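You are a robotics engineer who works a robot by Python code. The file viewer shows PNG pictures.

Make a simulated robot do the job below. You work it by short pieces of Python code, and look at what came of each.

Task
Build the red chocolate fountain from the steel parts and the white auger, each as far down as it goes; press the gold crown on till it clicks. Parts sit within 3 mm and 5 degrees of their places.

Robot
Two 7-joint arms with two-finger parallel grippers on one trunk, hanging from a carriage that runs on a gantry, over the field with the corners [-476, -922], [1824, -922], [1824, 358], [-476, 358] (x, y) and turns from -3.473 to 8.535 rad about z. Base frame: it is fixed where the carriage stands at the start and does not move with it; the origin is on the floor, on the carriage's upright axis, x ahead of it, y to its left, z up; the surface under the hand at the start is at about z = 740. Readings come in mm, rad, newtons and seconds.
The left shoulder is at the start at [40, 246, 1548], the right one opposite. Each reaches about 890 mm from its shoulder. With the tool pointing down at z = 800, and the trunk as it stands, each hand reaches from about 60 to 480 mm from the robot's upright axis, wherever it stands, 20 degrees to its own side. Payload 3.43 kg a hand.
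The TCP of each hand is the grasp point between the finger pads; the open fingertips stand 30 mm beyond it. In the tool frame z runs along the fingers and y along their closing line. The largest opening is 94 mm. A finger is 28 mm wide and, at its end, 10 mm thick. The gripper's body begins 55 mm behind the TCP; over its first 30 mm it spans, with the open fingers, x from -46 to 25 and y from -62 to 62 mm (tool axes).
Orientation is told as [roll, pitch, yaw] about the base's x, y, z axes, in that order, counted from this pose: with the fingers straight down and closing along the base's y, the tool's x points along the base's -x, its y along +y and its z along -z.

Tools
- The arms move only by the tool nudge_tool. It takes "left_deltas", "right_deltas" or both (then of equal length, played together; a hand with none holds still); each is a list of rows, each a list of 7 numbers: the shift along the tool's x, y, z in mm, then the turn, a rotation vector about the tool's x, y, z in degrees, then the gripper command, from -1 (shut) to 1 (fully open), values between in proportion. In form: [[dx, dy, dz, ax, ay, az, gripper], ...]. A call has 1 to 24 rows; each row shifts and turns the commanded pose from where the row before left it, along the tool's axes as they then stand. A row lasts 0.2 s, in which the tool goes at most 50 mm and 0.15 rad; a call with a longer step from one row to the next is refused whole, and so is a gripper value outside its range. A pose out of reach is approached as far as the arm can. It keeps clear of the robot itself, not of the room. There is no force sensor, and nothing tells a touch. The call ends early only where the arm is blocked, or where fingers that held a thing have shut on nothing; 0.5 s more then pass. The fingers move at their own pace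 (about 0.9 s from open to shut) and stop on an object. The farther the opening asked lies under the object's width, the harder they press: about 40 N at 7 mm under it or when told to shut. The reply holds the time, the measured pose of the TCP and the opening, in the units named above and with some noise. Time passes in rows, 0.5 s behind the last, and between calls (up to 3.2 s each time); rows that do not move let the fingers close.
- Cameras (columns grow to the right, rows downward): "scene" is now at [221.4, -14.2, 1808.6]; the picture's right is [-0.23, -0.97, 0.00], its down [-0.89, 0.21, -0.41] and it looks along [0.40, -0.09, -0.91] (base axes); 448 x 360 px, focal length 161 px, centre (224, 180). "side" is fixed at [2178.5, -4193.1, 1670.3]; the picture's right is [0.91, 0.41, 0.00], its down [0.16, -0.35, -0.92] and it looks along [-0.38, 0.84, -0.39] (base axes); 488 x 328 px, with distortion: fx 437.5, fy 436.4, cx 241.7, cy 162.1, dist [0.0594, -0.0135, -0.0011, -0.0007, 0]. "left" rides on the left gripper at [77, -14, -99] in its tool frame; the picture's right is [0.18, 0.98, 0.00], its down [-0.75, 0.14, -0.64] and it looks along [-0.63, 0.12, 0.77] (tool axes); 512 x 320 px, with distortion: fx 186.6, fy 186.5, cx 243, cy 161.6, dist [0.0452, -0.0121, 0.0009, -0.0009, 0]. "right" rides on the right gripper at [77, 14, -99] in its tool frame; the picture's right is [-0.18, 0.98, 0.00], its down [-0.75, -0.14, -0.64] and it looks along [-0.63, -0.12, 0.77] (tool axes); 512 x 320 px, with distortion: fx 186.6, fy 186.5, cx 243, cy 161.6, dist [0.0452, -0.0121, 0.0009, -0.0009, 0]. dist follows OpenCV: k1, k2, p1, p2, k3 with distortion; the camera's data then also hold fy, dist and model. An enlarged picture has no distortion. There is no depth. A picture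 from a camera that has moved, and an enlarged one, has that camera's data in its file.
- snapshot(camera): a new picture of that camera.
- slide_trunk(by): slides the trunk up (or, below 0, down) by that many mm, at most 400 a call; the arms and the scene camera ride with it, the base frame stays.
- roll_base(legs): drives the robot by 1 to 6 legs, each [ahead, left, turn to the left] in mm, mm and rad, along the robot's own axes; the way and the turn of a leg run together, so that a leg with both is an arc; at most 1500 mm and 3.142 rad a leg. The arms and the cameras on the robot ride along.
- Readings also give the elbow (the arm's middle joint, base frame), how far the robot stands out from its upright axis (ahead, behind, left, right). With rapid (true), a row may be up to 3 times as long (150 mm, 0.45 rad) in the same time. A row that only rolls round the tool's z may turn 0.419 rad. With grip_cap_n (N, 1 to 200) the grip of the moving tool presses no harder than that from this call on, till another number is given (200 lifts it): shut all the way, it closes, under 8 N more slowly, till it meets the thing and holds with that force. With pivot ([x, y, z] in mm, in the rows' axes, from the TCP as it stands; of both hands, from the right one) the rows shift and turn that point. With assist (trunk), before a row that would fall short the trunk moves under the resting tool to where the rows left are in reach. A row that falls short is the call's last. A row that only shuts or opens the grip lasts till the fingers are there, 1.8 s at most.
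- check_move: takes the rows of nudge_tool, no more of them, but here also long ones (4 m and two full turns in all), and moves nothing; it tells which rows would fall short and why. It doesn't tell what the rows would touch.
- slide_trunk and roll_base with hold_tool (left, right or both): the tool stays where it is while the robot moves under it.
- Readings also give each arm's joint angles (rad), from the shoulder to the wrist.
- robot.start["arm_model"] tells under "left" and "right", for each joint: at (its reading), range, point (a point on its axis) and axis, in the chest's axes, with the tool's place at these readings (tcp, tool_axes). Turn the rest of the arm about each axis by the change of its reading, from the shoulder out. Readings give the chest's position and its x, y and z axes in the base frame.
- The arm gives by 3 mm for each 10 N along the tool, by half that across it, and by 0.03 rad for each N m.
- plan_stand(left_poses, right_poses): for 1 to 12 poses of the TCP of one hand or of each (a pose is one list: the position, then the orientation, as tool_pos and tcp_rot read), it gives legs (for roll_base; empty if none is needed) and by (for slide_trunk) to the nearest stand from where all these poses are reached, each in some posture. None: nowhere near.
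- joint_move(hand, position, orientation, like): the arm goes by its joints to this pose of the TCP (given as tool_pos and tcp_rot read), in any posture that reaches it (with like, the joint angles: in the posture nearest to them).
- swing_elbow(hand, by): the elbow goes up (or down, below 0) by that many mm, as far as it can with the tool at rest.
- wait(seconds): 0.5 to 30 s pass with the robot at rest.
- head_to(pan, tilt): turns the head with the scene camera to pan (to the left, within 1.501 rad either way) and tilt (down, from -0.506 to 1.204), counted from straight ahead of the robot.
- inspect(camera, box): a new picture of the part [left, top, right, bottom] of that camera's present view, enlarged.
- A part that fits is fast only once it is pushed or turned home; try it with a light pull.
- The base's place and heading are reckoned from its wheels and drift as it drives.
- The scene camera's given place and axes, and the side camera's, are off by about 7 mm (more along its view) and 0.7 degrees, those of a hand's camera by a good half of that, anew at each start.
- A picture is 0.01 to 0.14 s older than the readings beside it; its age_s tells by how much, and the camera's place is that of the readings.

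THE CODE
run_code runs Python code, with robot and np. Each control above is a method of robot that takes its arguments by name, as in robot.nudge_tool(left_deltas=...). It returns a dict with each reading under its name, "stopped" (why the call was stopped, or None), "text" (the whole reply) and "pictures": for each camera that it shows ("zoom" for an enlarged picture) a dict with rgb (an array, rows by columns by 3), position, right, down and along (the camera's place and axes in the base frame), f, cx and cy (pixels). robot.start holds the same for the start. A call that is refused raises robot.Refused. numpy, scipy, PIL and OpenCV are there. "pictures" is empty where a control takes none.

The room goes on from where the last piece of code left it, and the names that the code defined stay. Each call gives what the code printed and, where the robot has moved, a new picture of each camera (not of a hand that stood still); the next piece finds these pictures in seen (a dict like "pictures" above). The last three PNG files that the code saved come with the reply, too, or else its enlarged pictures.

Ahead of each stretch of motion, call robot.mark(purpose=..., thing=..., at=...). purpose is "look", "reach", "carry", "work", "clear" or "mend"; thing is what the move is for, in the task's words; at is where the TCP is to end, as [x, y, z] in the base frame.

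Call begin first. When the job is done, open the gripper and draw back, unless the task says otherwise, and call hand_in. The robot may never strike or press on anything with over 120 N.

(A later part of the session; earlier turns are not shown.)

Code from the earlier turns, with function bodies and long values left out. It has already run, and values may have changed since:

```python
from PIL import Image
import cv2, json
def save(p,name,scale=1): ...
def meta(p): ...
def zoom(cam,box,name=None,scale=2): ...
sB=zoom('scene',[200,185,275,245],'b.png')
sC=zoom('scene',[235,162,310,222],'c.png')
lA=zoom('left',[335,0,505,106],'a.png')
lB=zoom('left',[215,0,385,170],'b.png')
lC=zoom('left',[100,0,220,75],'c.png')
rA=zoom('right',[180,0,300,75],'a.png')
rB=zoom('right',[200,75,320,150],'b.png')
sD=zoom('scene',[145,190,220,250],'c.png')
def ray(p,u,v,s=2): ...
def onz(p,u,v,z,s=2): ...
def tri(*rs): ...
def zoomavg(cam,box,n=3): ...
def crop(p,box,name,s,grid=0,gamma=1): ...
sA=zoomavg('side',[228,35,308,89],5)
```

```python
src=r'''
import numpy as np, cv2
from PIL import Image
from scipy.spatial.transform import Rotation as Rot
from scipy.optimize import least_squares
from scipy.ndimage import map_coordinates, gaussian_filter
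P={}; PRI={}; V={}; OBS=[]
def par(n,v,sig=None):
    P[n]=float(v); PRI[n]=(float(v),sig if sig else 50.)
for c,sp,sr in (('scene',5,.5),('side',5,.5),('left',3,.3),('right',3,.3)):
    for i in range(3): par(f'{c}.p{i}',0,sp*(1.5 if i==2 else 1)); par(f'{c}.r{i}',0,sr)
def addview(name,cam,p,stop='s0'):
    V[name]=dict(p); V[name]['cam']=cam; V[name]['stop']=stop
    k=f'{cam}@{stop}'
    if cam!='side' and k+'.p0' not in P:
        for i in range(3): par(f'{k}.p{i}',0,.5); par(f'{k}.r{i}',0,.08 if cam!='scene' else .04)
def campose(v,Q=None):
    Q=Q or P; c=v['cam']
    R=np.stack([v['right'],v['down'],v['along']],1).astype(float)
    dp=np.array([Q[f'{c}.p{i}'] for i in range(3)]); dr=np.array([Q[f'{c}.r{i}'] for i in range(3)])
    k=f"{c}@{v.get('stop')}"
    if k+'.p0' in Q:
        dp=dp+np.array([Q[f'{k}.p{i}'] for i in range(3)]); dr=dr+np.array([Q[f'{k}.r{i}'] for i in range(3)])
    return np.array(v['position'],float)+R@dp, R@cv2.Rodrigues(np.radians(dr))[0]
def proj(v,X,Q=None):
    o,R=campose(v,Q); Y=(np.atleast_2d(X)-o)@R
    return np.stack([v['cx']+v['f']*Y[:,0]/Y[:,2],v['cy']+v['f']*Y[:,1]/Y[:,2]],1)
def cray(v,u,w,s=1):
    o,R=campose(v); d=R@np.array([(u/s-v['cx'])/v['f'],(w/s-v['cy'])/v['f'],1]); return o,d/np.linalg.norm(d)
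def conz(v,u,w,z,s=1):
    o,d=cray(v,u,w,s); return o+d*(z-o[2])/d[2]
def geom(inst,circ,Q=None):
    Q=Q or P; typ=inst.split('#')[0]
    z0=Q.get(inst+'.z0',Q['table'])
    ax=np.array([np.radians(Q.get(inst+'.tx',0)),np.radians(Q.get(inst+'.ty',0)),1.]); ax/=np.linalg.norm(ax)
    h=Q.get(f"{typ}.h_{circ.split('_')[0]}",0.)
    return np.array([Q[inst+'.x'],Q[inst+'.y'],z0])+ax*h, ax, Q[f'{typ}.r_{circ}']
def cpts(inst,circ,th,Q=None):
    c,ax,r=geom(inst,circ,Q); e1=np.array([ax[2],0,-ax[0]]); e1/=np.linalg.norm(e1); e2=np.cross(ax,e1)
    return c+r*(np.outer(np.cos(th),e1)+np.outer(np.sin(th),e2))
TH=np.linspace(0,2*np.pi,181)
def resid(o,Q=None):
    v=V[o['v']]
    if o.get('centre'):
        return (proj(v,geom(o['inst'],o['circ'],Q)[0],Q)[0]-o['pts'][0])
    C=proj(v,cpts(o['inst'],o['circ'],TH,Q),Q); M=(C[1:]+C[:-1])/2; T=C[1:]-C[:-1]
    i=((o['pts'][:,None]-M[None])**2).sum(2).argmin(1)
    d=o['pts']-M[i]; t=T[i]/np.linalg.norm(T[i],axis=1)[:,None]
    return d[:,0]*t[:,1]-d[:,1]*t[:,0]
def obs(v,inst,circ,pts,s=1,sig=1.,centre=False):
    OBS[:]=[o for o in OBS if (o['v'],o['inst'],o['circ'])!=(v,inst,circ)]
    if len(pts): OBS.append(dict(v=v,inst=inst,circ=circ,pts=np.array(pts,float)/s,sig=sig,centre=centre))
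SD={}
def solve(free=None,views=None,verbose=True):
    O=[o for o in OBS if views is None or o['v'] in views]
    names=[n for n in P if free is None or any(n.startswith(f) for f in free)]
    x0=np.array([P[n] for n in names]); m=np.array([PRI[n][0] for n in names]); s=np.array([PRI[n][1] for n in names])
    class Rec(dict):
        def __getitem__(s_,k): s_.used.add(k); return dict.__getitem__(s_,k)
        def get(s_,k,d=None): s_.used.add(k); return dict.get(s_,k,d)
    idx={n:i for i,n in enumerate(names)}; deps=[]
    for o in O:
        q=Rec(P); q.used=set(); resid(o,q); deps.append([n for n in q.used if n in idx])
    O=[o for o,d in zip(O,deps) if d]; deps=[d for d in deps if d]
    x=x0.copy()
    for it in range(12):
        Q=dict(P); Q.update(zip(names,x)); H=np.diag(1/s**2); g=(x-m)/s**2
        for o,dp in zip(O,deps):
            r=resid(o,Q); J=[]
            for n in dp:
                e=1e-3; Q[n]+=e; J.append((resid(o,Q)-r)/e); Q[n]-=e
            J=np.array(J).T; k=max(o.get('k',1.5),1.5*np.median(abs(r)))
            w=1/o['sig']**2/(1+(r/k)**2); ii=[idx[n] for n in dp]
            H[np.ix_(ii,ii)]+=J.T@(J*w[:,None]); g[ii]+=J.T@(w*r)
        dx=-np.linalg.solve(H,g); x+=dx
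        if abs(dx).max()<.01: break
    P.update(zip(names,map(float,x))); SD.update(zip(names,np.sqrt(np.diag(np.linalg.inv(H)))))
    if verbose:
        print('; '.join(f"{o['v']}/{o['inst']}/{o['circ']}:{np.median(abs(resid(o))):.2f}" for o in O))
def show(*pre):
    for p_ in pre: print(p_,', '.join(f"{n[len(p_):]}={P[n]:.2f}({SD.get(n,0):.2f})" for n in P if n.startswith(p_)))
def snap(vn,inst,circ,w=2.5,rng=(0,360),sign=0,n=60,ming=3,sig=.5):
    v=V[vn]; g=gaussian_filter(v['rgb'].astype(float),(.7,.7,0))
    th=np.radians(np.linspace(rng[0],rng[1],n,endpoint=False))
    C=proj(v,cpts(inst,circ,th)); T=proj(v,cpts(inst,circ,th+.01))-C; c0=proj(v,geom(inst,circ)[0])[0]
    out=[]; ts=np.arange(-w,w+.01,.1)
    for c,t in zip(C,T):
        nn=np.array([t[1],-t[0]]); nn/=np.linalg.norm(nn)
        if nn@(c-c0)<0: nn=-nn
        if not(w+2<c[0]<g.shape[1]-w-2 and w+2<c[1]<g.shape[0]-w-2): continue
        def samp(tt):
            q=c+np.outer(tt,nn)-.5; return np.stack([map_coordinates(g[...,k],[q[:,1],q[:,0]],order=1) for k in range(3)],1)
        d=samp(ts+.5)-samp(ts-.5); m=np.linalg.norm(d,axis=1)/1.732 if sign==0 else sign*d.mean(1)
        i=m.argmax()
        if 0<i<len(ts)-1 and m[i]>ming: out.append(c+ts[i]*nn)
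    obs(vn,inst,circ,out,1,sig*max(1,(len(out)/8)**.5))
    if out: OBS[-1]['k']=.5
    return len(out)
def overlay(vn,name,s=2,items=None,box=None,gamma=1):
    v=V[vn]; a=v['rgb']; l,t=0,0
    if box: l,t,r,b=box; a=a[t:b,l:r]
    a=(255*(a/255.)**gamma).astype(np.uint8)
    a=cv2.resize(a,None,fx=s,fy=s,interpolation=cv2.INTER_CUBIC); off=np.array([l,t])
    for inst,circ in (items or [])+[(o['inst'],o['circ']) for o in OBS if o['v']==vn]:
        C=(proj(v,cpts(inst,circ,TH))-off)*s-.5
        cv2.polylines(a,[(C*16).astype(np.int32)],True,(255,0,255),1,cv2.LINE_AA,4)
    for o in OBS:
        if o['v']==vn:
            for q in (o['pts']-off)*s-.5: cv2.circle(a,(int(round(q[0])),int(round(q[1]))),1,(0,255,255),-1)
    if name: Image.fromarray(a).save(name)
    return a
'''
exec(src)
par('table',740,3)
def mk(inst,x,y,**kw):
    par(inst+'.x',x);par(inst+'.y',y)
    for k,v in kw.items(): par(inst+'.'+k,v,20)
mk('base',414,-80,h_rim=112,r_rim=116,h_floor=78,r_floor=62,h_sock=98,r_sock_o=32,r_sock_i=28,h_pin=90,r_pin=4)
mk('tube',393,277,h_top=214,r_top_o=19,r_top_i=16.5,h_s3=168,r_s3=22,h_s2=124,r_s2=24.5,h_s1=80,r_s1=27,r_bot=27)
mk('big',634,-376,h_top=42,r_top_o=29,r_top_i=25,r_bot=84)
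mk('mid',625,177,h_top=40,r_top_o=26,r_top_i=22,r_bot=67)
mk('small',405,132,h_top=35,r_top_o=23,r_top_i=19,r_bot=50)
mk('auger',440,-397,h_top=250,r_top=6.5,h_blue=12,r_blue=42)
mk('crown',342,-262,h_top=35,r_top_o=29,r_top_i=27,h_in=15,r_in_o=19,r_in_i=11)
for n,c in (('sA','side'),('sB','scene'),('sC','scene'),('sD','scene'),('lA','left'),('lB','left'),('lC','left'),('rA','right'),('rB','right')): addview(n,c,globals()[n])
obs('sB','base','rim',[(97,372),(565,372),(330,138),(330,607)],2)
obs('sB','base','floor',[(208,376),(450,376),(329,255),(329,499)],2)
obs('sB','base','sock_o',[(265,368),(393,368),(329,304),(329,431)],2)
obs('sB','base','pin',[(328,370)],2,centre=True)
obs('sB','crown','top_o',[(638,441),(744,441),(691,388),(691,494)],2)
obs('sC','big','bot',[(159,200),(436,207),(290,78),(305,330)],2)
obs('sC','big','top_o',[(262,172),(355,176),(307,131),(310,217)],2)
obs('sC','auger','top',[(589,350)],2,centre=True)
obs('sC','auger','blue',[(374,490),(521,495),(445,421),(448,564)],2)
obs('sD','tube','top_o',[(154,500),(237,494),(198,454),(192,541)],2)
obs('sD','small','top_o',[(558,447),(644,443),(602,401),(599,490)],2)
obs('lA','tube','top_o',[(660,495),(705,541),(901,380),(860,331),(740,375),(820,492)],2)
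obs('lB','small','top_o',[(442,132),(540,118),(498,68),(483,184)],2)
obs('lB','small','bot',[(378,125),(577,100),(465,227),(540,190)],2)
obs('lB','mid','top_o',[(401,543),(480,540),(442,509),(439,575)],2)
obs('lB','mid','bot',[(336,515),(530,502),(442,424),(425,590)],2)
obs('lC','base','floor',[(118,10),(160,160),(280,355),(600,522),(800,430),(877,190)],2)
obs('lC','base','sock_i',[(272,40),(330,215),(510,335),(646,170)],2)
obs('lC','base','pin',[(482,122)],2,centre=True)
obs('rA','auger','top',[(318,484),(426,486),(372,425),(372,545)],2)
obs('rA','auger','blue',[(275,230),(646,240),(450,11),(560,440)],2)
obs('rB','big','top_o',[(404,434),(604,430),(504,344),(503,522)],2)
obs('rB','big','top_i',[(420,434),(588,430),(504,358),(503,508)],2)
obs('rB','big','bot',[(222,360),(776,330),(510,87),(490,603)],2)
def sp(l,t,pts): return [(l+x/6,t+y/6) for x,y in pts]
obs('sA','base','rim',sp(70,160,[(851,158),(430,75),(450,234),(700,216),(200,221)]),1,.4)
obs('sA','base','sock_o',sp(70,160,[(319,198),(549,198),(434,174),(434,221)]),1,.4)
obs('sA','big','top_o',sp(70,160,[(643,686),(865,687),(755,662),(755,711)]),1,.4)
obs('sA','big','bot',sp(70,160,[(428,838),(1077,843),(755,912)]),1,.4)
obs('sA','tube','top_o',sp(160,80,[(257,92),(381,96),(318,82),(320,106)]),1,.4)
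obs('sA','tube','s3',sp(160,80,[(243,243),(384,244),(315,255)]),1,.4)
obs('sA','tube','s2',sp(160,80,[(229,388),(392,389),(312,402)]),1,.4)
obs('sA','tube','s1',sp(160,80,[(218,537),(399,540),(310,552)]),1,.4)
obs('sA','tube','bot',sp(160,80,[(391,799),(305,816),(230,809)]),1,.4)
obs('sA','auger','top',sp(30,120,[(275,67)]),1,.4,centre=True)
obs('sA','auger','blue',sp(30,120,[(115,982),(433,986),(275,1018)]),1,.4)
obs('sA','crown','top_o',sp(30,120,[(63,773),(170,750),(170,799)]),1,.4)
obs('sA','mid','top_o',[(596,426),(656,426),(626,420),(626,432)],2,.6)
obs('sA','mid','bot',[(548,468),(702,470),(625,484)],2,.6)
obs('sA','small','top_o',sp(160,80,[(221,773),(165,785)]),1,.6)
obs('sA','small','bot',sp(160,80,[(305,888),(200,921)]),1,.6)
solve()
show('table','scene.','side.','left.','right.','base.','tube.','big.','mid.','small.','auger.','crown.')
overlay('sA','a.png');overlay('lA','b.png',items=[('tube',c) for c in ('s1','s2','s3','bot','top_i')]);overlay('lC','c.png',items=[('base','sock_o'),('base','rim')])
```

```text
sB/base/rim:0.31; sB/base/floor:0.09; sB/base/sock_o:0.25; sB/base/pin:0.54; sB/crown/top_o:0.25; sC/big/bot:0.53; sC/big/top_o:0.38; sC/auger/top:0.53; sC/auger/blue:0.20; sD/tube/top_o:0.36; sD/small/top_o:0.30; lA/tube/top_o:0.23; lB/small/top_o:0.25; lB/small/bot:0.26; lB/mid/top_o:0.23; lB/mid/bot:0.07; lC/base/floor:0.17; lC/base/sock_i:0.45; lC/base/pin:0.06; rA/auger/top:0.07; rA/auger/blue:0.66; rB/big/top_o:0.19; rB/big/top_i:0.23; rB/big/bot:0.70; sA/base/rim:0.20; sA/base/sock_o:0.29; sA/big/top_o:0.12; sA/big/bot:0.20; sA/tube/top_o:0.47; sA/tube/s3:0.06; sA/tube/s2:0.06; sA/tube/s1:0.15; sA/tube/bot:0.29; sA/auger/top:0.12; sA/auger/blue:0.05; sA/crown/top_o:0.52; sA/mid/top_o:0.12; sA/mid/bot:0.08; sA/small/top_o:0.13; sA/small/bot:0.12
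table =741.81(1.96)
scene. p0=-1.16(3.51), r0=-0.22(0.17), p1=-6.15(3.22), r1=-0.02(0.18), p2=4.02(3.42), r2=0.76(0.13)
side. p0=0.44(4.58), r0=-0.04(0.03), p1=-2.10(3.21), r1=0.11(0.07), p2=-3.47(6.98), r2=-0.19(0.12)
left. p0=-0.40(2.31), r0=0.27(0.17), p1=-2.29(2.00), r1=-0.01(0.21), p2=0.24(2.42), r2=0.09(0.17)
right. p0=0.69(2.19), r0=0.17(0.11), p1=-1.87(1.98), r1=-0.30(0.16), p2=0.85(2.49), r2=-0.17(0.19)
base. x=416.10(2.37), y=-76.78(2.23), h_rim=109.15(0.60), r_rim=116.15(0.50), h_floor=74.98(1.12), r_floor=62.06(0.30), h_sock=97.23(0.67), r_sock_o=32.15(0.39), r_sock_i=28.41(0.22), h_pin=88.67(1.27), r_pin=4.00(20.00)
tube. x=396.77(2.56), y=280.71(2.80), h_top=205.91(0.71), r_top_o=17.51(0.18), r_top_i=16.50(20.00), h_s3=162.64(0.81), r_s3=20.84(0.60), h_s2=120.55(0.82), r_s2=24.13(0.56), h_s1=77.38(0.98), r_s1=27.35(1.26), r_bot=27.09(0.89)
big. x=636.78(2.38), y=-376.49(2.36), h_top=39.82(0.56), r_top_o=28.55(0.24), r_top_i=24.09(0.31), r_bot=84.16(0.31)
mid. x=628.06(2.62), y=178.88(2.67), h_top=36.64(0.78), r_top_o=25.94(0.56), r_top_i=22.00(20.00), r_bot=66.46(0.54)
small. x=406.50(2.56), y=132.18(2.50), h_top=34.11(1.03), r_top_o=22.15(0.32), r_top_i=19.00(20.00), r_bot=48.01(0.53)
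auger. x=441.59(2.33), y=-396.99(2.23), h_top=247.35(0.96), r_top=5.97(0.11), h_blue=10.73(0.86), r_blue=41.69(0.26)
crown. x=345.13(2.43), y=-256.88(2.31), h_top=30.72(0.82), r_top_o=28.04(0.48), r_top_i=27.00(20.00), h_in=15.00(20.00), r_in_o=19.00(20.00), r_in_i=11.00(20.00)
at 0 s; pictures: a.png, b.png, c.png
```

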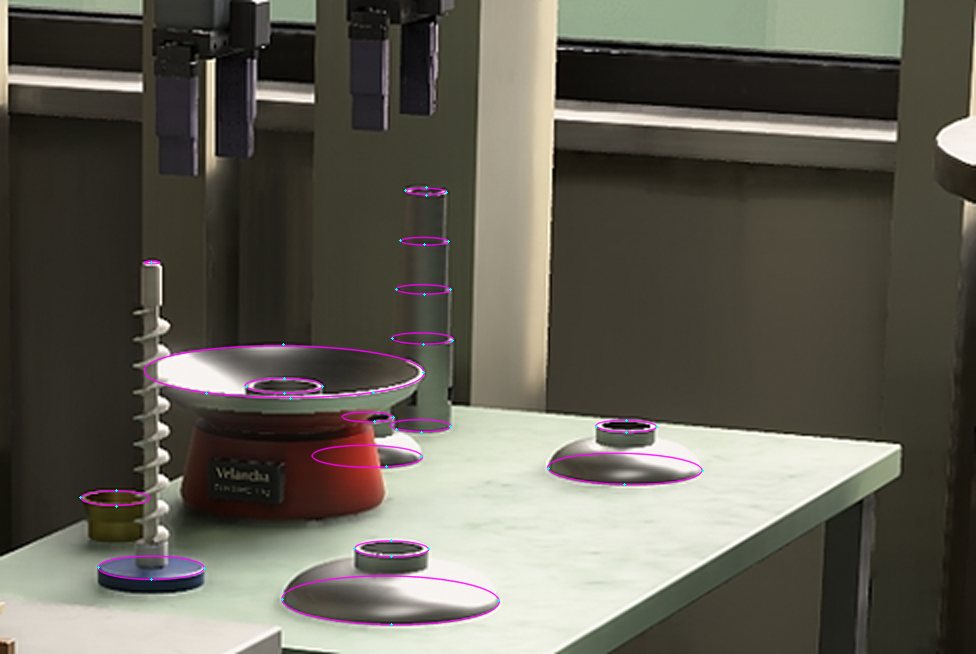

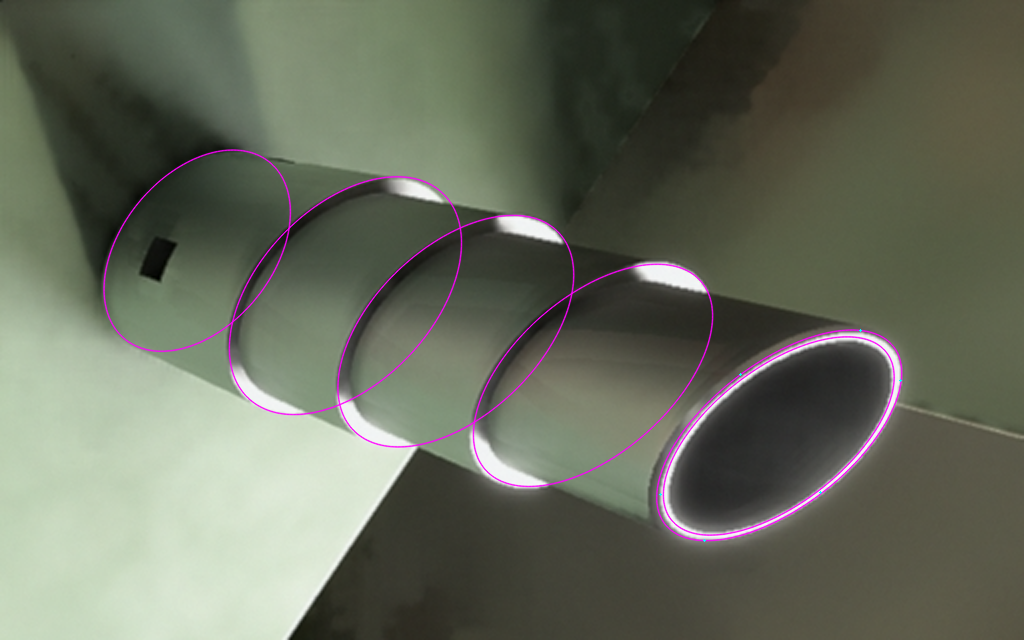

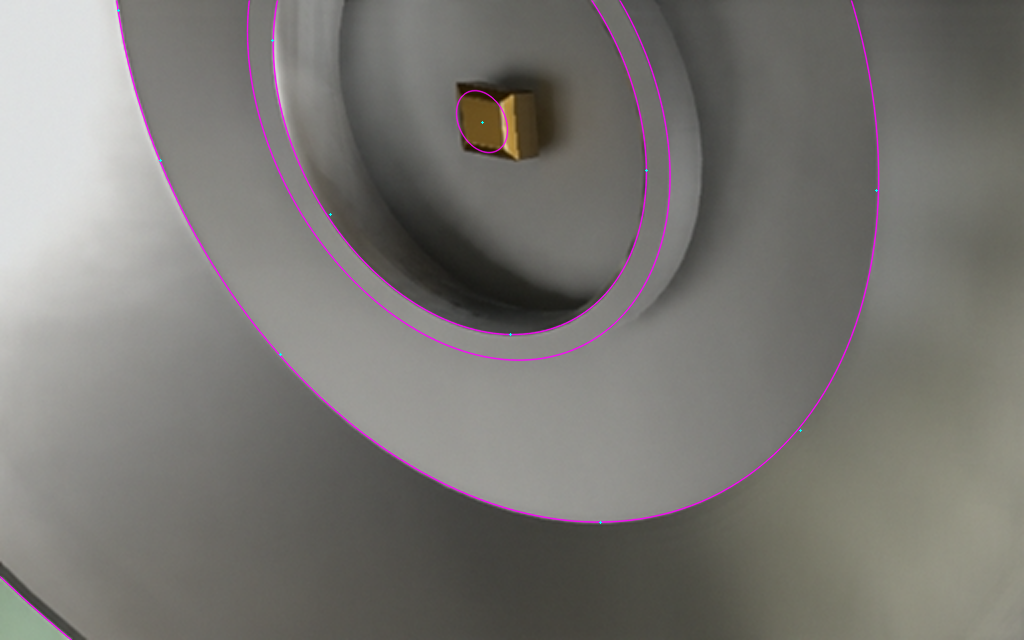

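```python
w1=zoom('scene',[60,150,220,320],'a.png'); w2=zoom('scene',[250,130,448,290],'b.png')
addview('w1','scene',w1); addview('w2','scene',w2)
g1=zoomavg('side',[215,5,296,59],3); addview('g1','side',g1)
crop(g1,(100,40,340,250),'c.png',4.5,20,0.55)
```

```text
at 0 s; pictures: a.png, b.png, c.png
```

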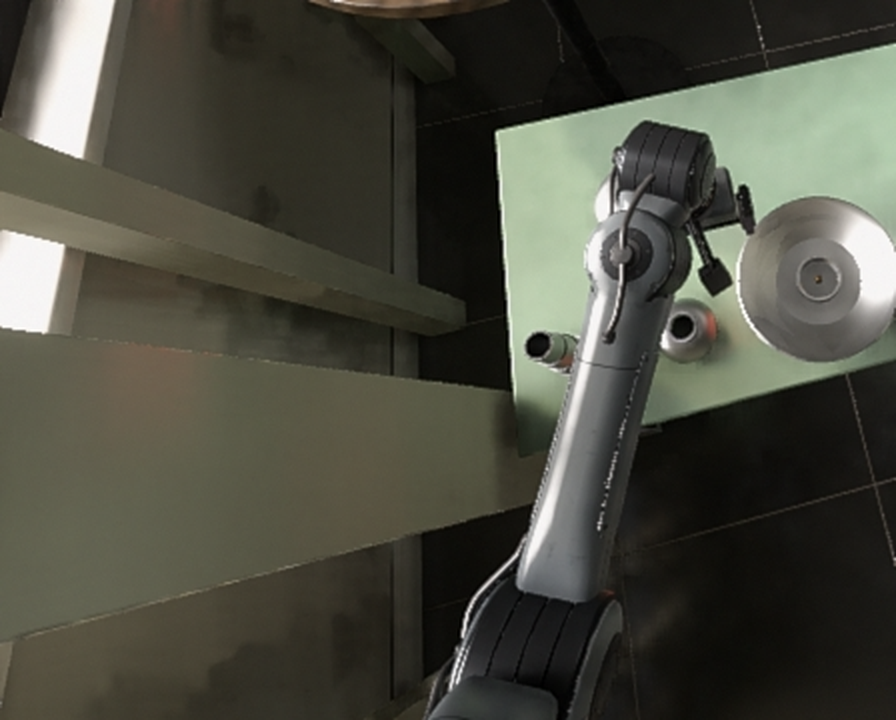

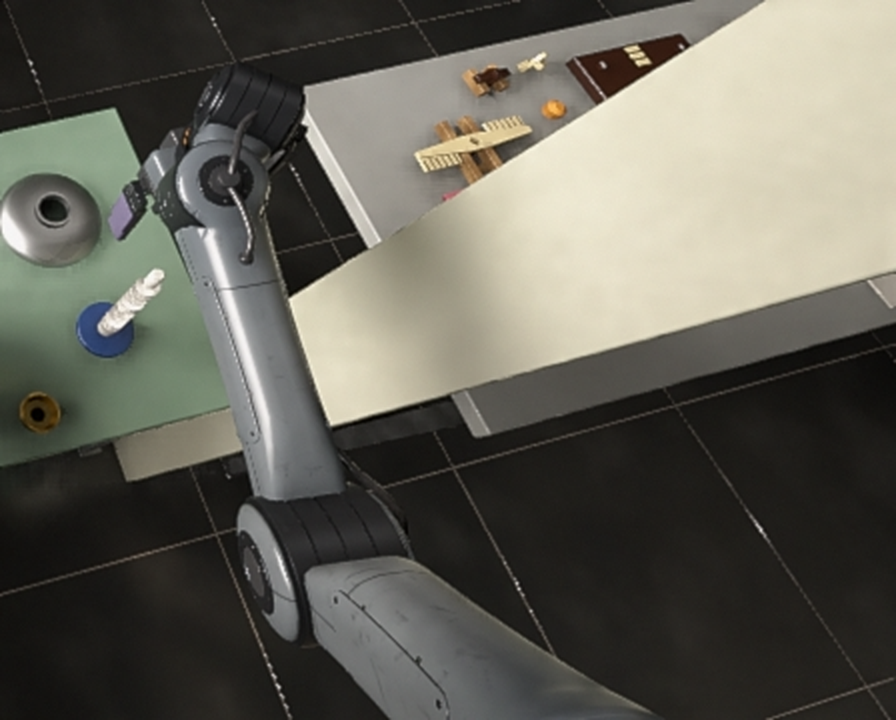

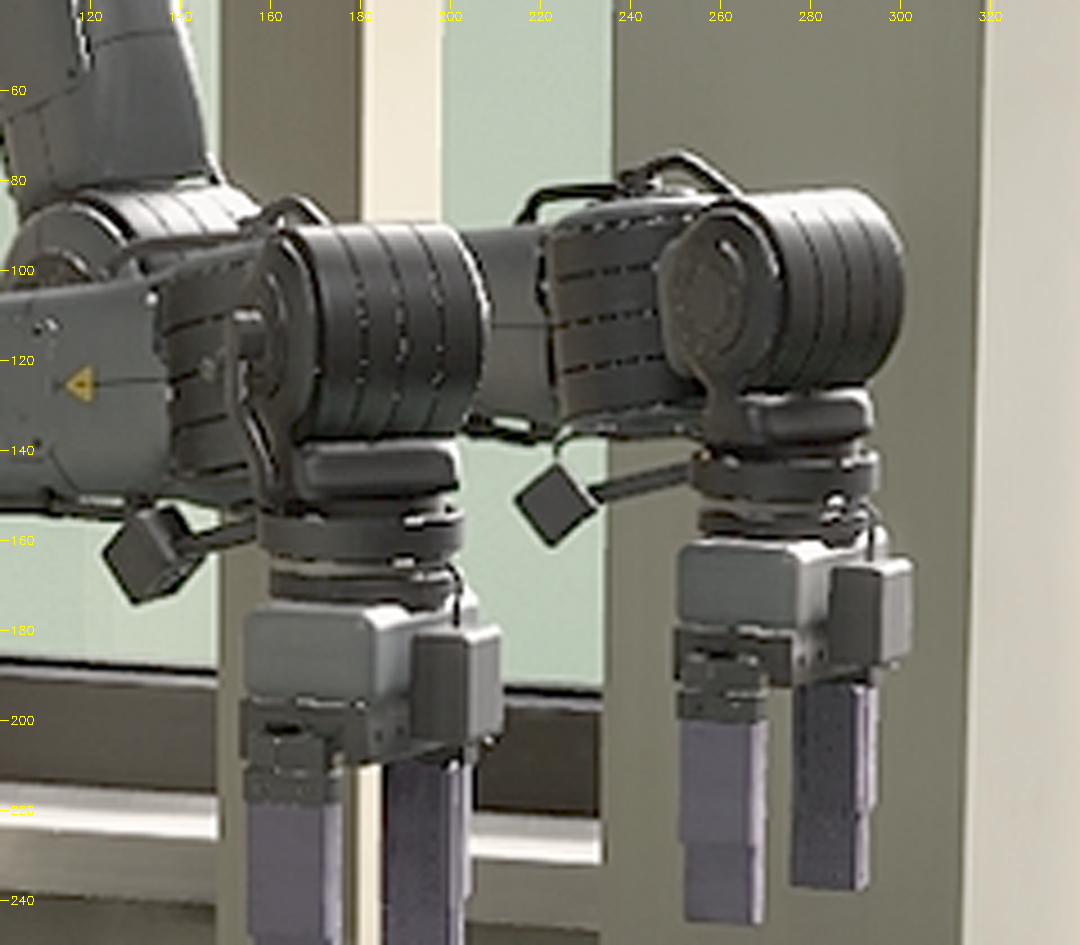

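```python
print('right pillar foot',conz(V['w2'],129,481,0,2), 'edge dirs',[conz(V['w2'],u,v,z,2) for u,v,z in((600,350,1200),(500,167,1200),(290,296,740))])
print('left pillar',[conz(V['w1'],u,v,z,2) for u,v,z in((511,391,742),(511,391,600),(524,503,0),(400,535,742),(400,535,1200),(200,352,1200))])
print('table corners',[conz(V['w1'],u,v,742,2) for u,v in((496,131),(521,456))],conz(V['w2'],116,109,742,2))
# left pillar far edge from the side camera
o,d=cray(V['g1'],100+975/4.5,40+500/4.5); o2,d2=cray(V['w1'],400,378,2)
t=np.linalg.solve(np.array([d[:2],-d2[:2]]).T,o2[:2]-o[:2]); print('left pillar corner',o+t[0]*d)
AM=robot.start['arm_model']
def fk(hand,q,chest=np.array([0,0,1548.3])):
    m=AM[hand]; R=np.eye(3); t=np.zeros(3); pts=[]; axs=[]
    for i in range(7):
        a=np.array(m['axis'][i]); a=a/np.linalg.norm(a); p=np.array(m['point'][i])
        pts.append(R@p+t+chest); axs.append(R@a)
        Ri=cv2.Rodrigues(a*(q[i]-m['at'][i]))[0]
        t=R@(p-Ri@p)+t; R=R@Ri
    return R@np.array(m['tcp'])+t+chest, R@np.array(m['tool_axes']).T, np.array(pts), np.array(axs)
R0=np.diag([-1.,1,-1])
def rpy2R(r): return Rot.from_euler('xyz',r).as_matrix()@R0
def R2rpy(R): return Rot.from_matrix(R@R0.T).as_euler('xyz')
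def ori(yaw,tilt=0):
    # yaw (deg) about base z, then tilt about tool y; tilt>0 : camera side (+x) goes up
    return Rot.from_euler('z',yaw,degrees=True).as_matrix()@R0@Rot.from_euler('y',tilt,degrees=True).as_matrix()
print(ori(0,45))
def ik(hand,pos,R,q0,chest,margin=0.05):
    m=AM[hand]; lo=np.array(m['range'])[:,0]+margin; hi=np.array(m['range'])[:,1]-margin; q=np.array(q0,float)
    for it in range(100):
        p,Rc,pts,axs=fk(hand,q,chest)
        e=np.r_[(pos-p)/300,cv2.Rodrigues(R@Rc.T)[0].ravel()]
        if np.linalg.norm(e)<1e-4: break
        J=np.vstack([np.cross(axs,p-pts).T/300,axs.T])
        act=np.ones(7)
        for k in range(3):
            Ja=J*act; dq=Ja.T@np.linalg.solve(Ja@Ja.T+1e-3*np.eye(6),e)
            bad=((q<=lo+1e-6)&(dq<0))|((q>=hi-1e-6)&(dq>0))
            if not bad.any(): break
            act[bad]=0
        dq*=min(1,.3/max(abs(dq).max(),1e-9)); q=np.clip(q+dq,lo,hi)
    return q,np.linalg.norm(e),pts
for h in('left','right'):
    print(fk(h,np.zeros(7))[0],fk(h,np.zeros(7))[1],fk(h,np.zeros(7))[2],fk(h,np.zeros(7))[3],sep='\n')
```

```text
right pillar foot [ 232.08 -590.42    0.  ] edge dirs [array([ 233.67, -634.81, 1200.  ]), array([ 410.78, -653.22, 1200.  ]), array([ 425.28, -695.22,  740.  ])]
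left pillar [array([381.61, 396.14, 742.  ]), array([401.98, 450.9 , 600.  ]), array([232.98, 669.14,   0.  ]), array([232.67, 555.2 , 742.  ]), array([ 231.01,  310.22, 1200.  ]), array([ 411.  ,  476.78, 1200.  ])]
table corners [array([809.31, 393.12, 742.  ]), array([291.32, 388.16, 742.  ])] [ 808.7  -557.06  742.  ]
left pillar corner [ 389.45  420.69 1147.87]
[[-0.71  0.   -0.71]
 [ 0.    1.    0.  ]
 [ 0.71  0.   -0.71]]
[ 40.25 246.19 658.32]
[[-1. -0.  0.]
 [-0.  1.  0.]
 [-0.  0. -1.]]
[[  40.    173.2  1548.3 ]
 [  40.    246.2  1548.3 ]
 [  40.05  246.24 1446.63]
 [  71.36  246.18 1209.48]
 [  40.21  246.24  926.43]
 [  40.23  246.17  848.32]
 [  40.23  246.18  793.32]]
[[ 0. -1.  0.]
 [ 1.  0.  0.]
 [-0. -0.  1.]
 [ 0. -1. -0.]
 [ 1.  0.  0.]
 [ 0. -1. -0.]
 [-0. -0.  1.]]
[  40.16 -246.28  658.4 ]
[[-1. -0.  0.]
 [-0.  1. -0.]
 [-0. -0. -1.]]
[[  40.   -173.2  1548.3 ]
 [  40.   -246.2  1548.3 ]
 [  39.98 -246.17 1446.72]
 [  71.33 -246.18 1209.54]
 [  40.11 -246.23  926.56]
 [  40.08 -246.18  848.4 ]
 [  40.15 -246.26  793.4 ]]
[[ 0. -1.  0.]
 [-1.  0. -0.]
 [ 0. -0. -1.]
 [ 0. -1.  0.]
 [-1. -0. -0.]
 [ 0. -1.  0.]
 [ 0. -0. -1.]]
at 0 s; pictures: none, as the robot has not moved
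```

```python
from scipy.spatial.transform import Slerp
def iktrack(hand,q,p0,R0_,wps,chest):
    out=[]
    for p1,R1 in wps:
        sl=Slerp([0,1],Rot.from_matrix([R0_,R1])); worst=0
        for s in np.linspace(0,1,15)[1:]:
            q,e,pts=ik(hand,np.array(p0)*(1-s)+np.array(p1)*s,sl(s).as_matrix(),q,chest); worst=max(worst,e)
        out.append((q.copy(),round(worst,3),pts[3].round(0))); p0,R0_=p1,R1
    return out
qR=robot.start['right_joint angles']; qL=robot.start['left_joint angles']
for dz in (-200,-250):
  ch=np.array([0,0,1548.3+dz])
  for y1,y2 in ((-90,-70),(-110,-80),(-130,-100),(-150,-120),(110,140)):
    print('dz',dz,'yaw',y1,y2)
    for r in iktrack('right',qR,[485,-387,1091+dz],ori(0),[([637,-376,850],ori(y1,45)),([637,-376,798],ori(y1,45)),([600,-300,1000],ori(y1,45)),([416,-77,1095],ori(y2,45)),([416,-77,928],ori(y2,45))],ch)[1:]: print('   ',*r)
  print('under')
  for r in iktrack('right',qR,[485,-387,1091+dz],ori(0),[([637,-376,798],ori(0,-52)),([416,-77,1095],ori(25,-52)),([416,-77,928],ori(25,-52))],ch): print('   ',*r)
  print('left mid')
  for r in iktrack('left',qL,[461,53,1069+dz],ori(0),[([628,179,798],ori(0)),([416,-77,1095],ori(0)),([416,-77,970],ori(0)),([406,132,1000],ori(0)),([406,132,795],ori(0))],ch): print('   ',*r)
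print('tube')
ch=np.array([0,0,1548.3])
for r in iktrack('left',qL,[461,53,1069],ori(0),[([397,281,935],ori(0)),([397,281,1000],ori(0)),([416,-77,1060],ori(0)),([416,-77,1010],ori(0))],ch): print('   ',*r)
print('auger')
for r in iktrack('right',qR,[485,-387,1091],ori(0),[([442,-397,995],ori(0)),([442,-397,1080],ori(0)),([416,-77,1280],ori(0)),([416,-77,1060],ori(0)),([345,-257,785],ori(0))],ch): print('   ',*r)
```

```text
dz -200 yaw -90 -70
    [ 0.83  0.19  1.02  0.38 -0.   -1.59  0.9 ] 0.236 [ 298. -378. 1170.]
    [ 1.26  0.19  0.71  0.08  1.42 -1.7  -0.19] 0.199 [ 360. -329. 1269.]
    [ 1.25 -0.27  0.34  0.08  1.42 -1.96 -0.09] 0.602 [ 362. -166. 1272.]
    [ 1.04 -0.19  0.74  0.08  1.42 -1.56 -0.32] 0.585 [ 341. -202. 1197.]
dz -200 yaw -110 -80
    [ 0.89  0.3   1.13  0.12 -0.   -1.26  1.07] 0.123 [ 290. -328. 1132.]
    [ 0.89 -0.    0.52  0.83  1.42 -1.96  0.17] 0.098 [ 320. -261. 1156.]
    [-0.01 -0.35 -0.26  2.14  0.85 -1.96  0.97] 0.404 [  64. -121. 1033.]
    [ 0.07 -0.35 -0.04  1.72  0.98 -1.96  0.56] 0.388 [  94. -128. 1034.]
dz -200 yaw -130 -100
    [ 0.91  0.24  1.43  0.18  0.35 -1.02  0.85] 0.0 [ 297. -357. 1155.]
    [ 0.67 -0.12  0.48  1.33  1.42 -1.93  0.54] 0.0 [ 271. -219. 1100.]
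    [-0.01 -0.35 -0.25  2.24  0.77 -1.96  1.32] 0.207 [  67. -122. 1033.]
    [ 0.04 -0.35 -0.05  1.82  1.3  -1.96  0.54] 0.193 [  85. -128. 1032.]
dz -200 yaw -150 -120
    [ 1.02 -0.03  1.83  0.72  0.6  -0.89  0.54] 0.0 [ 325. -265. 1164.]
    [ 1.59 -0.35  2.06  1.57  1.26 -0.75 -0.24] 0.0 [ 368. -156. 1341.]
    [ 2.16 -0.35  2.52  2.23  1.42 -0.21 -1.18] 0.289 [ 323. -147. 1509.]
    [ 1.57 -0.35  2.52  1.76  1.42 -0.58 -1.14] 0.292 [ 364. -147. 1322.]
dz -200 yaw 110 140
    [ 0.77  0.25 -0.99  0.55 -0.01 -1.17 -1.26] 0.0 [ 285. -304. 1120.]
    [ 0.67  0.45 -0.78  1.47 -0.1  -1.86 -1.36] 0.0 [ 253. -374. 1116.]
    [ 0.65  0.65 -1.23  2.22  0.16 -1.96 -1.48] 0.331 [ 193. -410. 1092.]
    [ 0.66  0.39 -1.47  1.85 -0.   -1.94 -1.14] 0.305 [ 243. -345. 1094.]
under
    [ 0.54 -0.26  1.11  1.04 -0.27 -0.63 -0.95] 0.0 [ 223. -185. 1068.]
    [-0.23 -0.01 -0.34  2.45 -0.13 -1.34 -0.  ] 0.0 [  -7. -232. 1012.]
    [-0.37  0.12 -0.36  2.11 -0.05 -0.81 -0.01] 0.0 [ -55. -277. 1023.]
left mid
    [ 0.76 -0.06 -0.11  0.51 -0.12 -1.27  0.23] 0.0 [ 296.  223. 1125.]
    [ 0.32 -0.16 -0.75  1.81  0.22 -1.96  0.59] 0.304 [ 147.  150. 1040.]
    [ 0.29 -0.22 -0.71  1.61  0.08 -1.96  0.66] 0.284 [ 150.  144. 1043.]
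    [-0.03  0.05 -0.34  2.1   0.1  -1.96  0.26] 0.176 [  49.  214. 1010.]
    [-0.02  0.01 -0.33  1.62  0.13 -1.59  0.2 ] 0.141 [  61.  240. 1009.]
dz -250 yaw -90 -70
    [ 0.97  0.32  0.96  0.11 -0.   -1.51  0.93] 0.163 [ 303. -336. 1103.]
    [ 1.3   0.18  0.44  0.08  1.42 -1.96 -0.15] 0.127 [ 366. -321. 1238.]
    [ 1.34 -0.3   0.35  0.08  1.42 -1.96 -0.02] 0.668 [ 365. -158. 1251.]
    [ 1.07 -0.21  0.35  0.08  1.42 -1.96 -0.26] 0.653 [ 347. -186. 1165.]
dz -250 yaw -110 -80
    [ 0.95  0.32  1.08  0.11 -0.   -1.31  1.12] 0.03 [ 303. -342. 1104.]
    [ 1.03  0.05  0.51  0.67  1.42 -1.96  0.19] 0.183 [ 344. -278. 1149.]
    [ 1.36 -0.27  0.38  0.08  1.42 -1.96  0.09] 0.695 [ 368. -168. 1256.]
    [ 1.08 -0.18  0.41  0.08  1.42 -1.96 -0.17] 0.682 [ 350. -199. 1165.]
dz -250 yaw -130 -100
    [ 1.    0.06  1.45  0.57  0.78 -1.17  0.47] 0.0 [ 325. -298. 1120.]
    [ 0.64 -0.17  0.49  1.54  1.01 -1.96  0.97] 0.0 [ 263. -203. 1045.]
    [ 0.01 -0.35 -0.3   2.31  0.68 -1.96  1.48] 0.273 [  75. -121.  984.]
    [ 0.   -0.35 -0.11  1.98  1.09 -1.96  0.83] 0.257 [  72. -126.  982.]
dz -250 yaw -150 -120
    [ 1.08 -0.14  1.71  0.95  0.74 -1.01  0.51] 0.0 [ 337. -229. 1133.]
    [ 1.73 -0.35  2.08  1.65  1.32 -0.65 -0.3 ] 0.0 [ 366. -155. 1334.]
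    [ 2.34 -0.35  2.52  2.33  1.42 -0.12 -1.18] 0.278 [ 291. -147. 1505.]
    [ 1.73 -0.35  2.52  1.88  1.42 -0.47 -1.14] 0.292 [ 364. -147. 1324.]
dz -250 yaw 110 140
    [ 0.73  0.38 -0.93  0.87 -0.06 -1.35 -1.27] 0.0 [ 270. -347. 1069.]
    [ 0.69  0.45 -0.71  1.55 -0.14 -1.96 -1.41] 0.0 [ 259. -375. 1072.]
    [ 0.41  0.61 -0.85  2.31 -0.14 -1.96 -1.47] 0.437 [ 205. -445. 1078.]
    [ 0.6   0.44 -1.29  1.97 -0.14 -1.96 -1.15] 0.413 [ 252. -369. 1062.]
under
    [ 0.53 -0.34  1.06  1.25 -0.24 -0.76 -0.91] 0.0 [ 218. -160. 1022.]
    [-0.12 -0.35 -0.13  2.46 -0.75 -1.54  0.26] 0.045 [  32. -126.  980.]
    [-0.01  0.62 -0.79  2.23  0.13 -0.96  0.5 ] 0.03 [  59. -425. 1009.]
left mid
    [ 0.67 -0.05 -0.09  0.8  -0.14 -1.48  0.24] 0.0 [ 275.  225. 1053.]
    [ 0.33 -0.16 -0.73  1.88  0.21 -1.96  0.6 ] 0.415 [148. 150. 990.]
    [ 0.31 -0.18 -0.76  1.7   0.21 -1.96  0.59] 0.396 [146. 148. 991.]
    [-0.05  0.13 -0.38  2.19  0.21 -1.96  0.23] 0.3 [ 39. 235. 958.]
    [-0.03  0.01 -0.3   1.76 -0.   -1.73  0.3 ] 0.264 [ 61. 240. 959.]
tube
    [-0.07  0.03  0.11  1.49 -0.23 -1.42  0.12] 0.0 [  47.  259. 1208.]
    [-0.09 -0.03  0.16  1.7  -0.26 -1.61  0.1 ] 0.0 [  39.  243. 1208.]
    [ 0.24 -0.2  -0.68  1.39 -0.03 -1.7   0.73] 0.0 [ 141.  159. 1235.]
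    [ 0.24 -0.2  -0.68  1.24 -0.03 -1.56  0.73] 0.0 [ 143.  159. 1236.]
auger
    [ 0.14  0.03  0.25  1.42  0.62 -1.57 -0.88] 0.0 [ 118. -266. 1218.]
    [ 0.11  0.18  0.12  1.65  0.67 -1.84 -0.78] 0.0 [ 107. -310. 1221.]
    [-0.04 -0.04 -0.33  2.16 -0.13 -1.96  0.48] 0.373 [  74. -261. 1210.]
    [ 0.06 -0.02 -0.42  1.7  -0.   -1.76  0.42] 0.332 [  87. -225. 1212.]
    [-0.    0.08 -0.08  0.96 -0.14 -0.94  0.19] 0.0 [  70. -271. 1210.]
at 0 s; pictures: none, as the robot has not moved
```

```python
def ikg(hand,pos,R,dz=0,n=6,base=(0,0),q0=None):
    m=AM[hand]; lo=np.array(m['range'])[:,0]+.06; hi=np.array(m['range'])[:,1]-.06; ch=np.array([base[0],base[1],1548.3+dz]); pos=np.array(pos,float)
    rs=np.random.RandomState(0); nom=np.array([.3,.2,0,1.3,0,-1.4,0]); best=None
    def f(q,w):
        p,Rc,_,_=fk(hand,q,ch); return np.r_[(pos-p)/300,cv2.Rodrigues(R@Rc.T)[0].ravel(),w*(q-nom)*np.array([1,1,1,.3,1,1,.3])]
    for k in range(n):
        q=np.clip(nom+(rs.randn(7)*.8 if k else 0),lo+.01,hi-.01)
        q=least_squares(f,q,bounds=(lo,hi),args=(.02,),max_nfev=40).x
        e=np.linalg.norm(f(q,0)); c=np.linalg.norm(f(q,.02))
        if best is None or c<best[0]: best=(c,q,round(e,3),fk(hand,q,ch)[2][3].round(0))
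    return best[1:]
for nm,h,p,R,dzs in (('auger high','right',[416,-77,1275],ori(0),(0,)),('auger high tilt-20','right',[416,-77,1268],ori(0,-20),(0,)),('auger high tilt-30','right',[416,-77,1268],ori(0,-30),(0,)),('auger mid','right',[416,-77,1170],ori(0),(0,)),
   ('big top high','right',[416,-77,1095],ori(-120,45),(0,-150,-200)),('big top low','right',[416,-77,930],ori(-120,45),(0,-150,-200)),('big top grasp','right',[625,-385,798],ori(-145,45),(-150,-200)),
   ('big under high','right',[400,-80,1095],ori(20,-52),(-120,-150)),('big under low','right',[400,-80,930],ori(20,-52),(-120,-150)),('big under grasp','right',[622,-376,798],ori(-10,-52),(-120,-150)),
   ('mid high','left',[416,-77,1090],ori(0),(0,-100,-150,-200)),('mid grasp','left',[628,179,798],ori(0),(-200,-220))):
    for dz in dzs: print(nm,dz,*ikg(h,p,R,dz))
def rows_to(p0,Ra,p1,Rb,g):
    return [*(Ra.T@(np.array(p1,float)-np.array(p0,float))),*np.degrees(Rot.from_matrix(Ra.T@Rb).as_rotvec()),g]
def chk(hand,wps,st=None):
    st=st or robot.start; p=st[hand+'_tool_pos']; R=rpy2R(st[hand+'_tcp_rot']); rows=[]
    for p1,R1 in wps: rows.append([float(x) for x in rows_to(p,R,p1,R1,1)]); p,R=p1,R1
    r=robot.check_move(**{hand+'_deltas':rows}); print(r['text']); return r
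r=chk('right',[([442,-397,995],ori(0)),([442,-397,1100],ori(0)),([416,-150,1275],ori(0)),([416,-77,1275],ori(0)),([416,-77,1060],ori(0))])
print(r.keys())
r=chk('right',[([442,-397,995],ori(0,-25)),([442,-397,1100],ori(0,-25)),([416,-150,1275],ori(0,-25)),([416,-77,1275],ori(0,-25)),([416,-77,1060],ori(0,-25))])
r=chk('left',[([397,281,1000],ori(0)),([397,281,935],ori(0)),([397,281,1000],ori(0)),([416,-77,1060],ori(0)),([416,-77,1010],ori(0))])
r=chk('right',[([600,-385,1000],ori(-145,45)),([416,-77,1250],ori(-120,45)),([416,-77,1100],ori(-120,45))])
```

```text
auger high 0 [ 0.1  -0.04 -0.42  2.08 -0.   -1.95  0.42] 0.319 [ 101. -219. 1215.]
auger high tilt-20 0 [ 0.16  0.12 -0.56  2.23 -0.01 -1.95  0.58] 0.069 [ 119. -270. 1218.]
auger high tilt-30 0 [ 0.16  0.17 -0.59  2.29 -0.21 -1.89  0.81] 0.001 [ 119. -288. 1220.]
auger mid 0 [ 0.09 -0.04 -0.42  1.92 -0.   -1.95  0.42] 0.093 [  98. -220. 1214.]
big top high 0 [ 0.01  0.45 -0.38  1.89 -0.94 -0.58 -2.62] 0.001 [  72. -384. 1239.]
big top high -150 [-0.04 -0.34 -0.2   2.23  0.99 -1.89  1.31] 0.001 [  58. -127. 1080.]
big top high -200 [-0.01 -0.34 -0.22  2.32  0.74 -1.95  1.6 ] 0.015 [  69. -126. 1031.]
big top low 0 [-0.07 -0.24  0.34  1.29 -0.88 -0.79  2.47] 0.001 [  45. -177. 1215.]
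big top low -150 [-0.01  0.43 -0.36  1.85 -0.92 -0.58 -2.69] 0.001 [  65. -376. 1085.]
big top low -200 [ 0.07  0.52 -0.41  1.98 -1.   -0.59 -2.46] 0.001 [  89. -402. 1050.]
big top grasp -150 [ 0.71  0.21  1.15  0.25 -0.33 -0.81  1.71] 0.003 [ 261. -346. 1159.]
big top grasp -200 [ 0.61  0.05  1.06  0.72 -0.57 -1.02  2.05] 0.001 [ 245. -290. 1080.]
big under high -120 [-0.34  0.14 -0.53  2.34  0.39 -1.04 -0.26] 0.002 [ -48. -277. 1101.]
big under high -150 [-0.27  0.14 -0.61  2.4   0.59 -1.13 -0.41] 0.003 [ -26. -277. 1066.]
big under low -120 [-0.41  0.12 -0.41  1.91  0.12 -0.58 -0.07] 0.001 [ -68. -273. 1107.]
big under low -150 [-0.42  0.13 -0.43  2.    0.14 -0.66 -0.07] 0.001 [ -70. -278. 1078.]
big under grasp -120 [ 0.34  0.16  0.01  0.69 -0.   -0.14  0.19] 0.001 [ 182. -301. 1124.]
big under grasp -150 [ 0.26  0.17  0.01  0.9  -0.01 -0.27  0.2 ] 0.001 [ 157. -305. 1084.]
mid high 0 [ 0.24 -0.22 -0.65  1.46 -0.1  -1.78  0.78] 0.0 [ 141.  155. 1237.]
mid high -100 [ 0.29 -0.24 -0.67  1.63 -0.   -1.95  0.71] 0.075 [ 155.  147. 1144.]
mid high -150 [ 0.3  -0.25 -0.67  1.68 -0.   -1.95  0.71] 0.181 [ 160.  143. 1097.]
mid high -200 [ 0.33 -0.27 -0.66  1.73 -0.   -1.95  0.71] 0.285 [ 167.  137. 1052.]
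mid grasp -200 [ 0.75 -0.08 -0.08  0.52 -0.01 -1.27  0.12] 0.001 [ 294.  218. 1123.]
mid grasp -220 [ 0.71 -0.07 -0.09  0.66 -0.01 -1.37  0.13] 0.0 [ 283.  219. 1091.]
right hand would fall short: row 2, 3, 4, 5 (row 2: the arm would meet the robot's body; short by 12.0 mm and 0.0 rad; another posture of the arm reaches the last pose; with assist the robot looks for a place from which the rows are in reach)
dict_keys(['stopped', 'text', 'right hand would fall short', 'pictures'])
right hand would fall short: row 1, 3, 4, 5 (row 1: the arm would meet the robot's body; short by 34.0 mm and 0.14 rad; another posture of the arm reaches the last pose; with assist the robot looks for a place from which the rows are in reach)
left hand would fall short: row 4, 5 (row 4: the arm would meet the robot's body; short by 24.0 mm and 0.0 rad; another posture of the arm reaches the last pose; with assist the robot looks for a place from which the rows are in reach)
right hand would fall short: row 1, 2, 3 (row 1: the arm would meet the robot's body; short by 141.0 mm and 2.478 rad; another posture of the arm reaches the last pose; with assist the robot looks for a place from which the rows are in reach)
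at 0 s; pictures: scene, side
```

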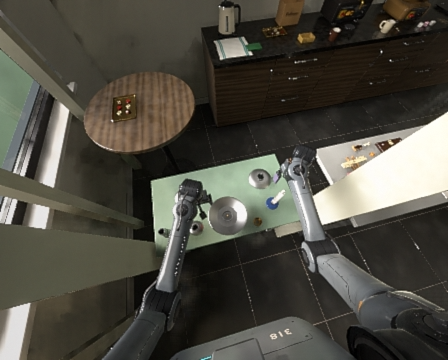

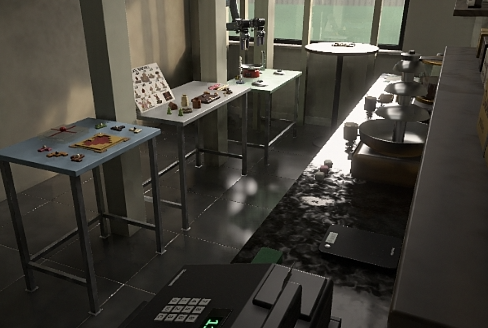

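```python
import time
def chk(hand,wps,st=None,pr=True):
    st=st or ST; p=st[hand+'_tool_pos']; R=rpy2R(st[hand+'_tcp_rot']); rows=[]
    for p1,R1 in wps: rows.append([float(x) for x in rows_to(p,R,p1,R1,1)]); p,R=p1,R1
    r=robot.check_move(**{hand+'_deltas':rows}); t=r['text'].replace('; with assist the robot looks for a place from which the rows are in reach','')
    if pr: print(t)
    return t
ST=dict(robot.start)
t0=time.time()
for yaw in (-90,-60,-30,0,30,60):
    print('tube',yaw,chk('left',[([397,281,1000],ori(yaw)),([397,281,935],ori(yaw)),([397,281,1000],ori(yaw)),([416,-77,1060],ori(yaw)),([416,-77,1010],ori(yaw))],pr=False))
for yaw,t in ((-40,-20),(-40,-40),(0,-30),(-70,-30)):
    print('tube',yaw,t,chk('left',[([397,281,1000],ori(yaw/2,t)),([397,281,935],ori(yaw/2,t)),([397,281,1000],ori(yaw/2,t)),([416,-77,1060],ori(yaw,t)),([416,-77,1010],ori(yaw,t))],pr=False))
print(time.time()-t0)
for yaw,t in ((60,0),(-60,0),(20,-45),(20,-70),(20,-90),(60,-45),(60,-70),(60,-90),(90,-45),(90,-90)):
    print('auger',yaw,t,chk('right',[([442,-397,995],ori(yaw/3,t)),([442,-397,1040],ori(yaw/3,t)),([416,-200,1260],ori(yaw,t)),([416,-120,1260],ori(yaw,t)),([416,-120,1060],ori(yaw,t))],pr=False))
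print(time.time()-t0)
```

```text
tube -90 left hand would fall short: row 4, 5 (row 4: the arm would meet the robot's body; short by 22.0 mm and 0.0 rad; another posture of the arm reaches the last pose)
tube -60 left hand would fall short: row 4, 5 (row 4: the arm would meet the robot's body; short by 23.0 mm and 0.0 rad; another posture of the arm reaches the last pose)
tube -30 left hand would fall short: row 4, 5 (row 4: the arm would meet the robot's body; short by 32.0 mm and 0.0 rad; another posture of the arm reaches the last pose)
tube 0 left hand would fall short: row 4, 5 (row 4: the arm would meet the robot's body; short by 24.0 mm and 0.0 rad; another posture of the arm reaches the last pose)
tube 30 left hand would fall short: row 4, 5 (row 4: the arm would meet the robot's body; short by 21.0 mm and 0.0 rad; another posture of the arm reaches the last pose)
tube 60 left hand would fall short: row 4, 5 (row 4: the arm would meet the robot's body; short by 21.0 mm and 0.0 rad; another posture of the arm reaches the last pose)
tube -40 -20 every row is in reach
tube -40 -40 every row is in reach
tube 0 -30 every row is in reach
tube -70 -30 every row is in reach
4.389520883560181
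auger 60 0 right hand would fall short: row 3, 4, 5 (row 3: joint 6 at its end (1 is at the shoulder); short by 153.0 mm and 0.367 rad; another posture of the arm reaches the last pose)
auger -60 0 right hand would fall short: row 3, 4, 5 (row 3: the arm would meet the robot's body; short by 285.0 mm and 0.663 rad; another posture of the arm reaches the last pose)
auger 20 -45 right hand would fall short: row 1 (row 1: the arm would meet the robot's body; short by 62.0 mm and 0.471 rad; another posture of the arm reaches the last pose)
auger 20 -70 right hand would fall short: row 1 (row 1: the arm would meet the robot's body; short by 76.0 mm and 0.873 rad; another posture of the arm reaches the last pose)
auger 20 -90 right hand would fall short: row 1 (row 1: the arm would meet the robot's body; short by 82.0 mm and 1.222 rad; another posture of the arm reaches the last pose)
auger 60 -45 right hand would fall short: row 1 (row 1: the arm would meet the robot's body; short by 62.0 mm and 0.489 rad; another posture of the arm reaches the last pose)
auger 60 -70 right hand would fall short: row 1 (row 1: the arm would meet the robot's body; short by 76.0 mm and 0.908 rad; another posture of the arm reaches the last pose)
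auger 60 -90 right hand would fall short: row 1 (row 1: the arm would meet the robot's body; short by 82.0 mm and 1.257 rad; another posture of the arm reaches the last pose)
auger 90 -45 every row is in reach
auger 90 -90 right hand would fall short: row 1 (row 1: the arm would meet the robot's body; short by 82.0 mm and 1.274 rad; another posture of the arm reaches the last pose)
10.256935119628906
at 0 s; pictures: scene, side
```

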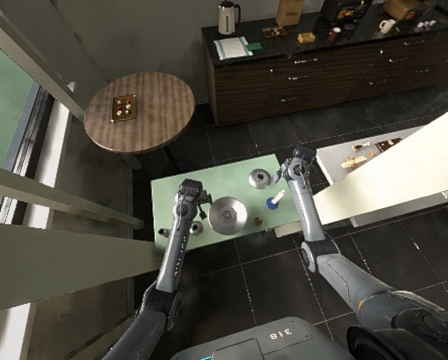

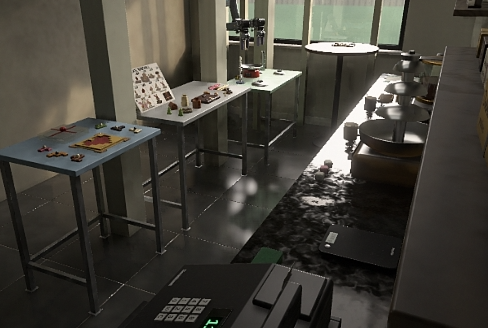

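```python
def rel(seq,b): return [(np.array(p,float)-np.array([b[0],b[1],dz]),R) for p,R,dz in seq]
T=-55
def rseq(y1,y2,y3,Ta=-55):
    return [([622,-366,850],ori(-35,T),-200),([622,-366,798],ori(-35,T),-200),([404,-87,1095],ori(y1,T),0),([404,-87,930],ori(y1,T),0),([330,-170,1000],ori(y1,T),0),([380,-397,1040],ori(y2,Ta),0),([442,-397,980],ori(y2,Ta),0),([442,-397,1020],ori(y2,Ta),0),([416,-200,1260],ori(y3,Ta),0),([416,-77,1260],ori(y3,Ta),0),([416,-77,1055],ori(y3,Ta),0),([416,-77,1055],ori(y3+40,Ta),0),([416,-77,1055],ori(y3-40,Ta),0),([345,-257,950],ori(0),0),([345,-257,790],ori(0),0),([345,-257,1000],ori(0),0),([416,-77,1110],ori(0),0)]
def lseq(y):
    return [([397,281,1000],ori(0),0),([397,281,935],ori(0),0),([397,281,1000],ori(0),0),([416,-77,1060],ori(y),0),([416,-77,1010],ori(y),0),([416,-77,1080],ori(y),0),([628,179,850],ori(0),-200),([628,179,798],ori(0),-200),([416,-77,1095],ori(y),0),([416,-77,970],ori(y),0),([416,-77,1070],ori(y),0),([406,132,1000],ori(0),0),([406,132,795],ori(0),0),([406,100,1050],ori(0),0),([416,-77,1090],ori(y),0)]
for b in ((0,0),(0,-50),(0,-77),(-30,-50)):
    print(b,'L',chk('left',rel(lseq(0),b),pr=False))
    for ys in ((30,0,40),(50,0,60),(15,-10,20)):
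        print(b,'R',ys,chk('right',rel(rseq(*ys),b),pr=False))
```

```text
(0, 0) L left hand would fall short: row 4, 5, 6, 7, 9, 10, 11, 15 (row 4: the arm would meet the robot's body; short by 24.0 mm and 0.0 rad; another posture of the arm reaches the last pose)
(0, 0) R (30, 0, 40) right hand would fall short: row 17 (row 17: the arm would meet the robot's body; short by 111.0 mm and 0.0 rad; another posture of the arm reaches the last pose)
(0, 0) R (50, 0, 60) every row is in reach
(0, 0) R (15, -10, 20) right hand would fall short: row 17 (row 17: the arm would meet the robot's body; short by 112.0 mm and 0.0 rad; another posture of the arm reaches the last pose)
(0, -50) L every row is in reach
(0, -50) R (30, 0, 40) right hand would fall short: row 17 (row 17: the arm would meet the robot's body; short by 4.0 mm and 0.0 rad; the last pose is in reach with the trunk moved by -200.0 mm)
(0, -50) R (50, 0, 60) right hand would fall short: row 17 (row 17: the arm would meet the other arm; short by 6.0 mm and 0.0 rad; the last pose is in reach with the trunk moved by -200.0 mm)
(0, -50) R (15, -10, 20) right hand would fall short: row 10, 11, 13, 17 (row 10: the arm would meet the other arm; short by 12.0 mm and 0.0 rad; the last pose is in reach with the trunk moved by -200.0 mm)
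(0, -77) L every row is in reach
(0, -77) R (30, 0, 40) right hand would fall short: row 10, 11, 12, 13, 14, 17 (row 10: the arm would meet the other arm; short by 22.0 mm and 0.0 rad; the last pose is in reach with the trunk moved by -250.0 mm)
(0, -77) R (50, 0, 60) right hand would fall short: row 10, 11, 12, 17 (row 10: the arm would meet the other arm; short by 10.0 mm and 0.0 rad; the last pose is in reach with the trunk moved by -250.0 mm)
(0, -77) R (15, -10, 20) right hand would fall short: row 10, 11, 12, 13, 17 (row 10: the arm would meet the other arm; short by 39.0 mm and 0.0 rad; the last pose is in reach with the trunk moved by -250.0 mm)
(-30, -50) L left hand would fall short: row 8, 10 (row 8: the arm is stretched; short by 18.0 mm and 0.0 rad; another posture of the arm reaches the last pose)
(-30, -50) R (30, 0, 40) right hand would fall short: row 10, 11, 12, 17 (row 10: the arm would meet the other arm; short by 18.0 mm and 0.0 rad; the last pose is in reach with the trunk moved by -250.0 mm)
(-30, -50) R (50, 0, 60) right hand would fall short: row 17 (row 17: the arm would meet the other arm; short by 10.0 mm and 0.0 rad; the last pose is in reach with the trunk moved by -250.0 mm)
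(-30, -50) R (15, -10, 20) right hand would fall short: row 10, 11, 12, 13, 17 (row 10: the arm would meet the other arm; short by 28.0 mm and 0.0 rad; the last pose is in reach with the trunk moved by -250.0 mm)
at 0 s; pictures: scene, side
```

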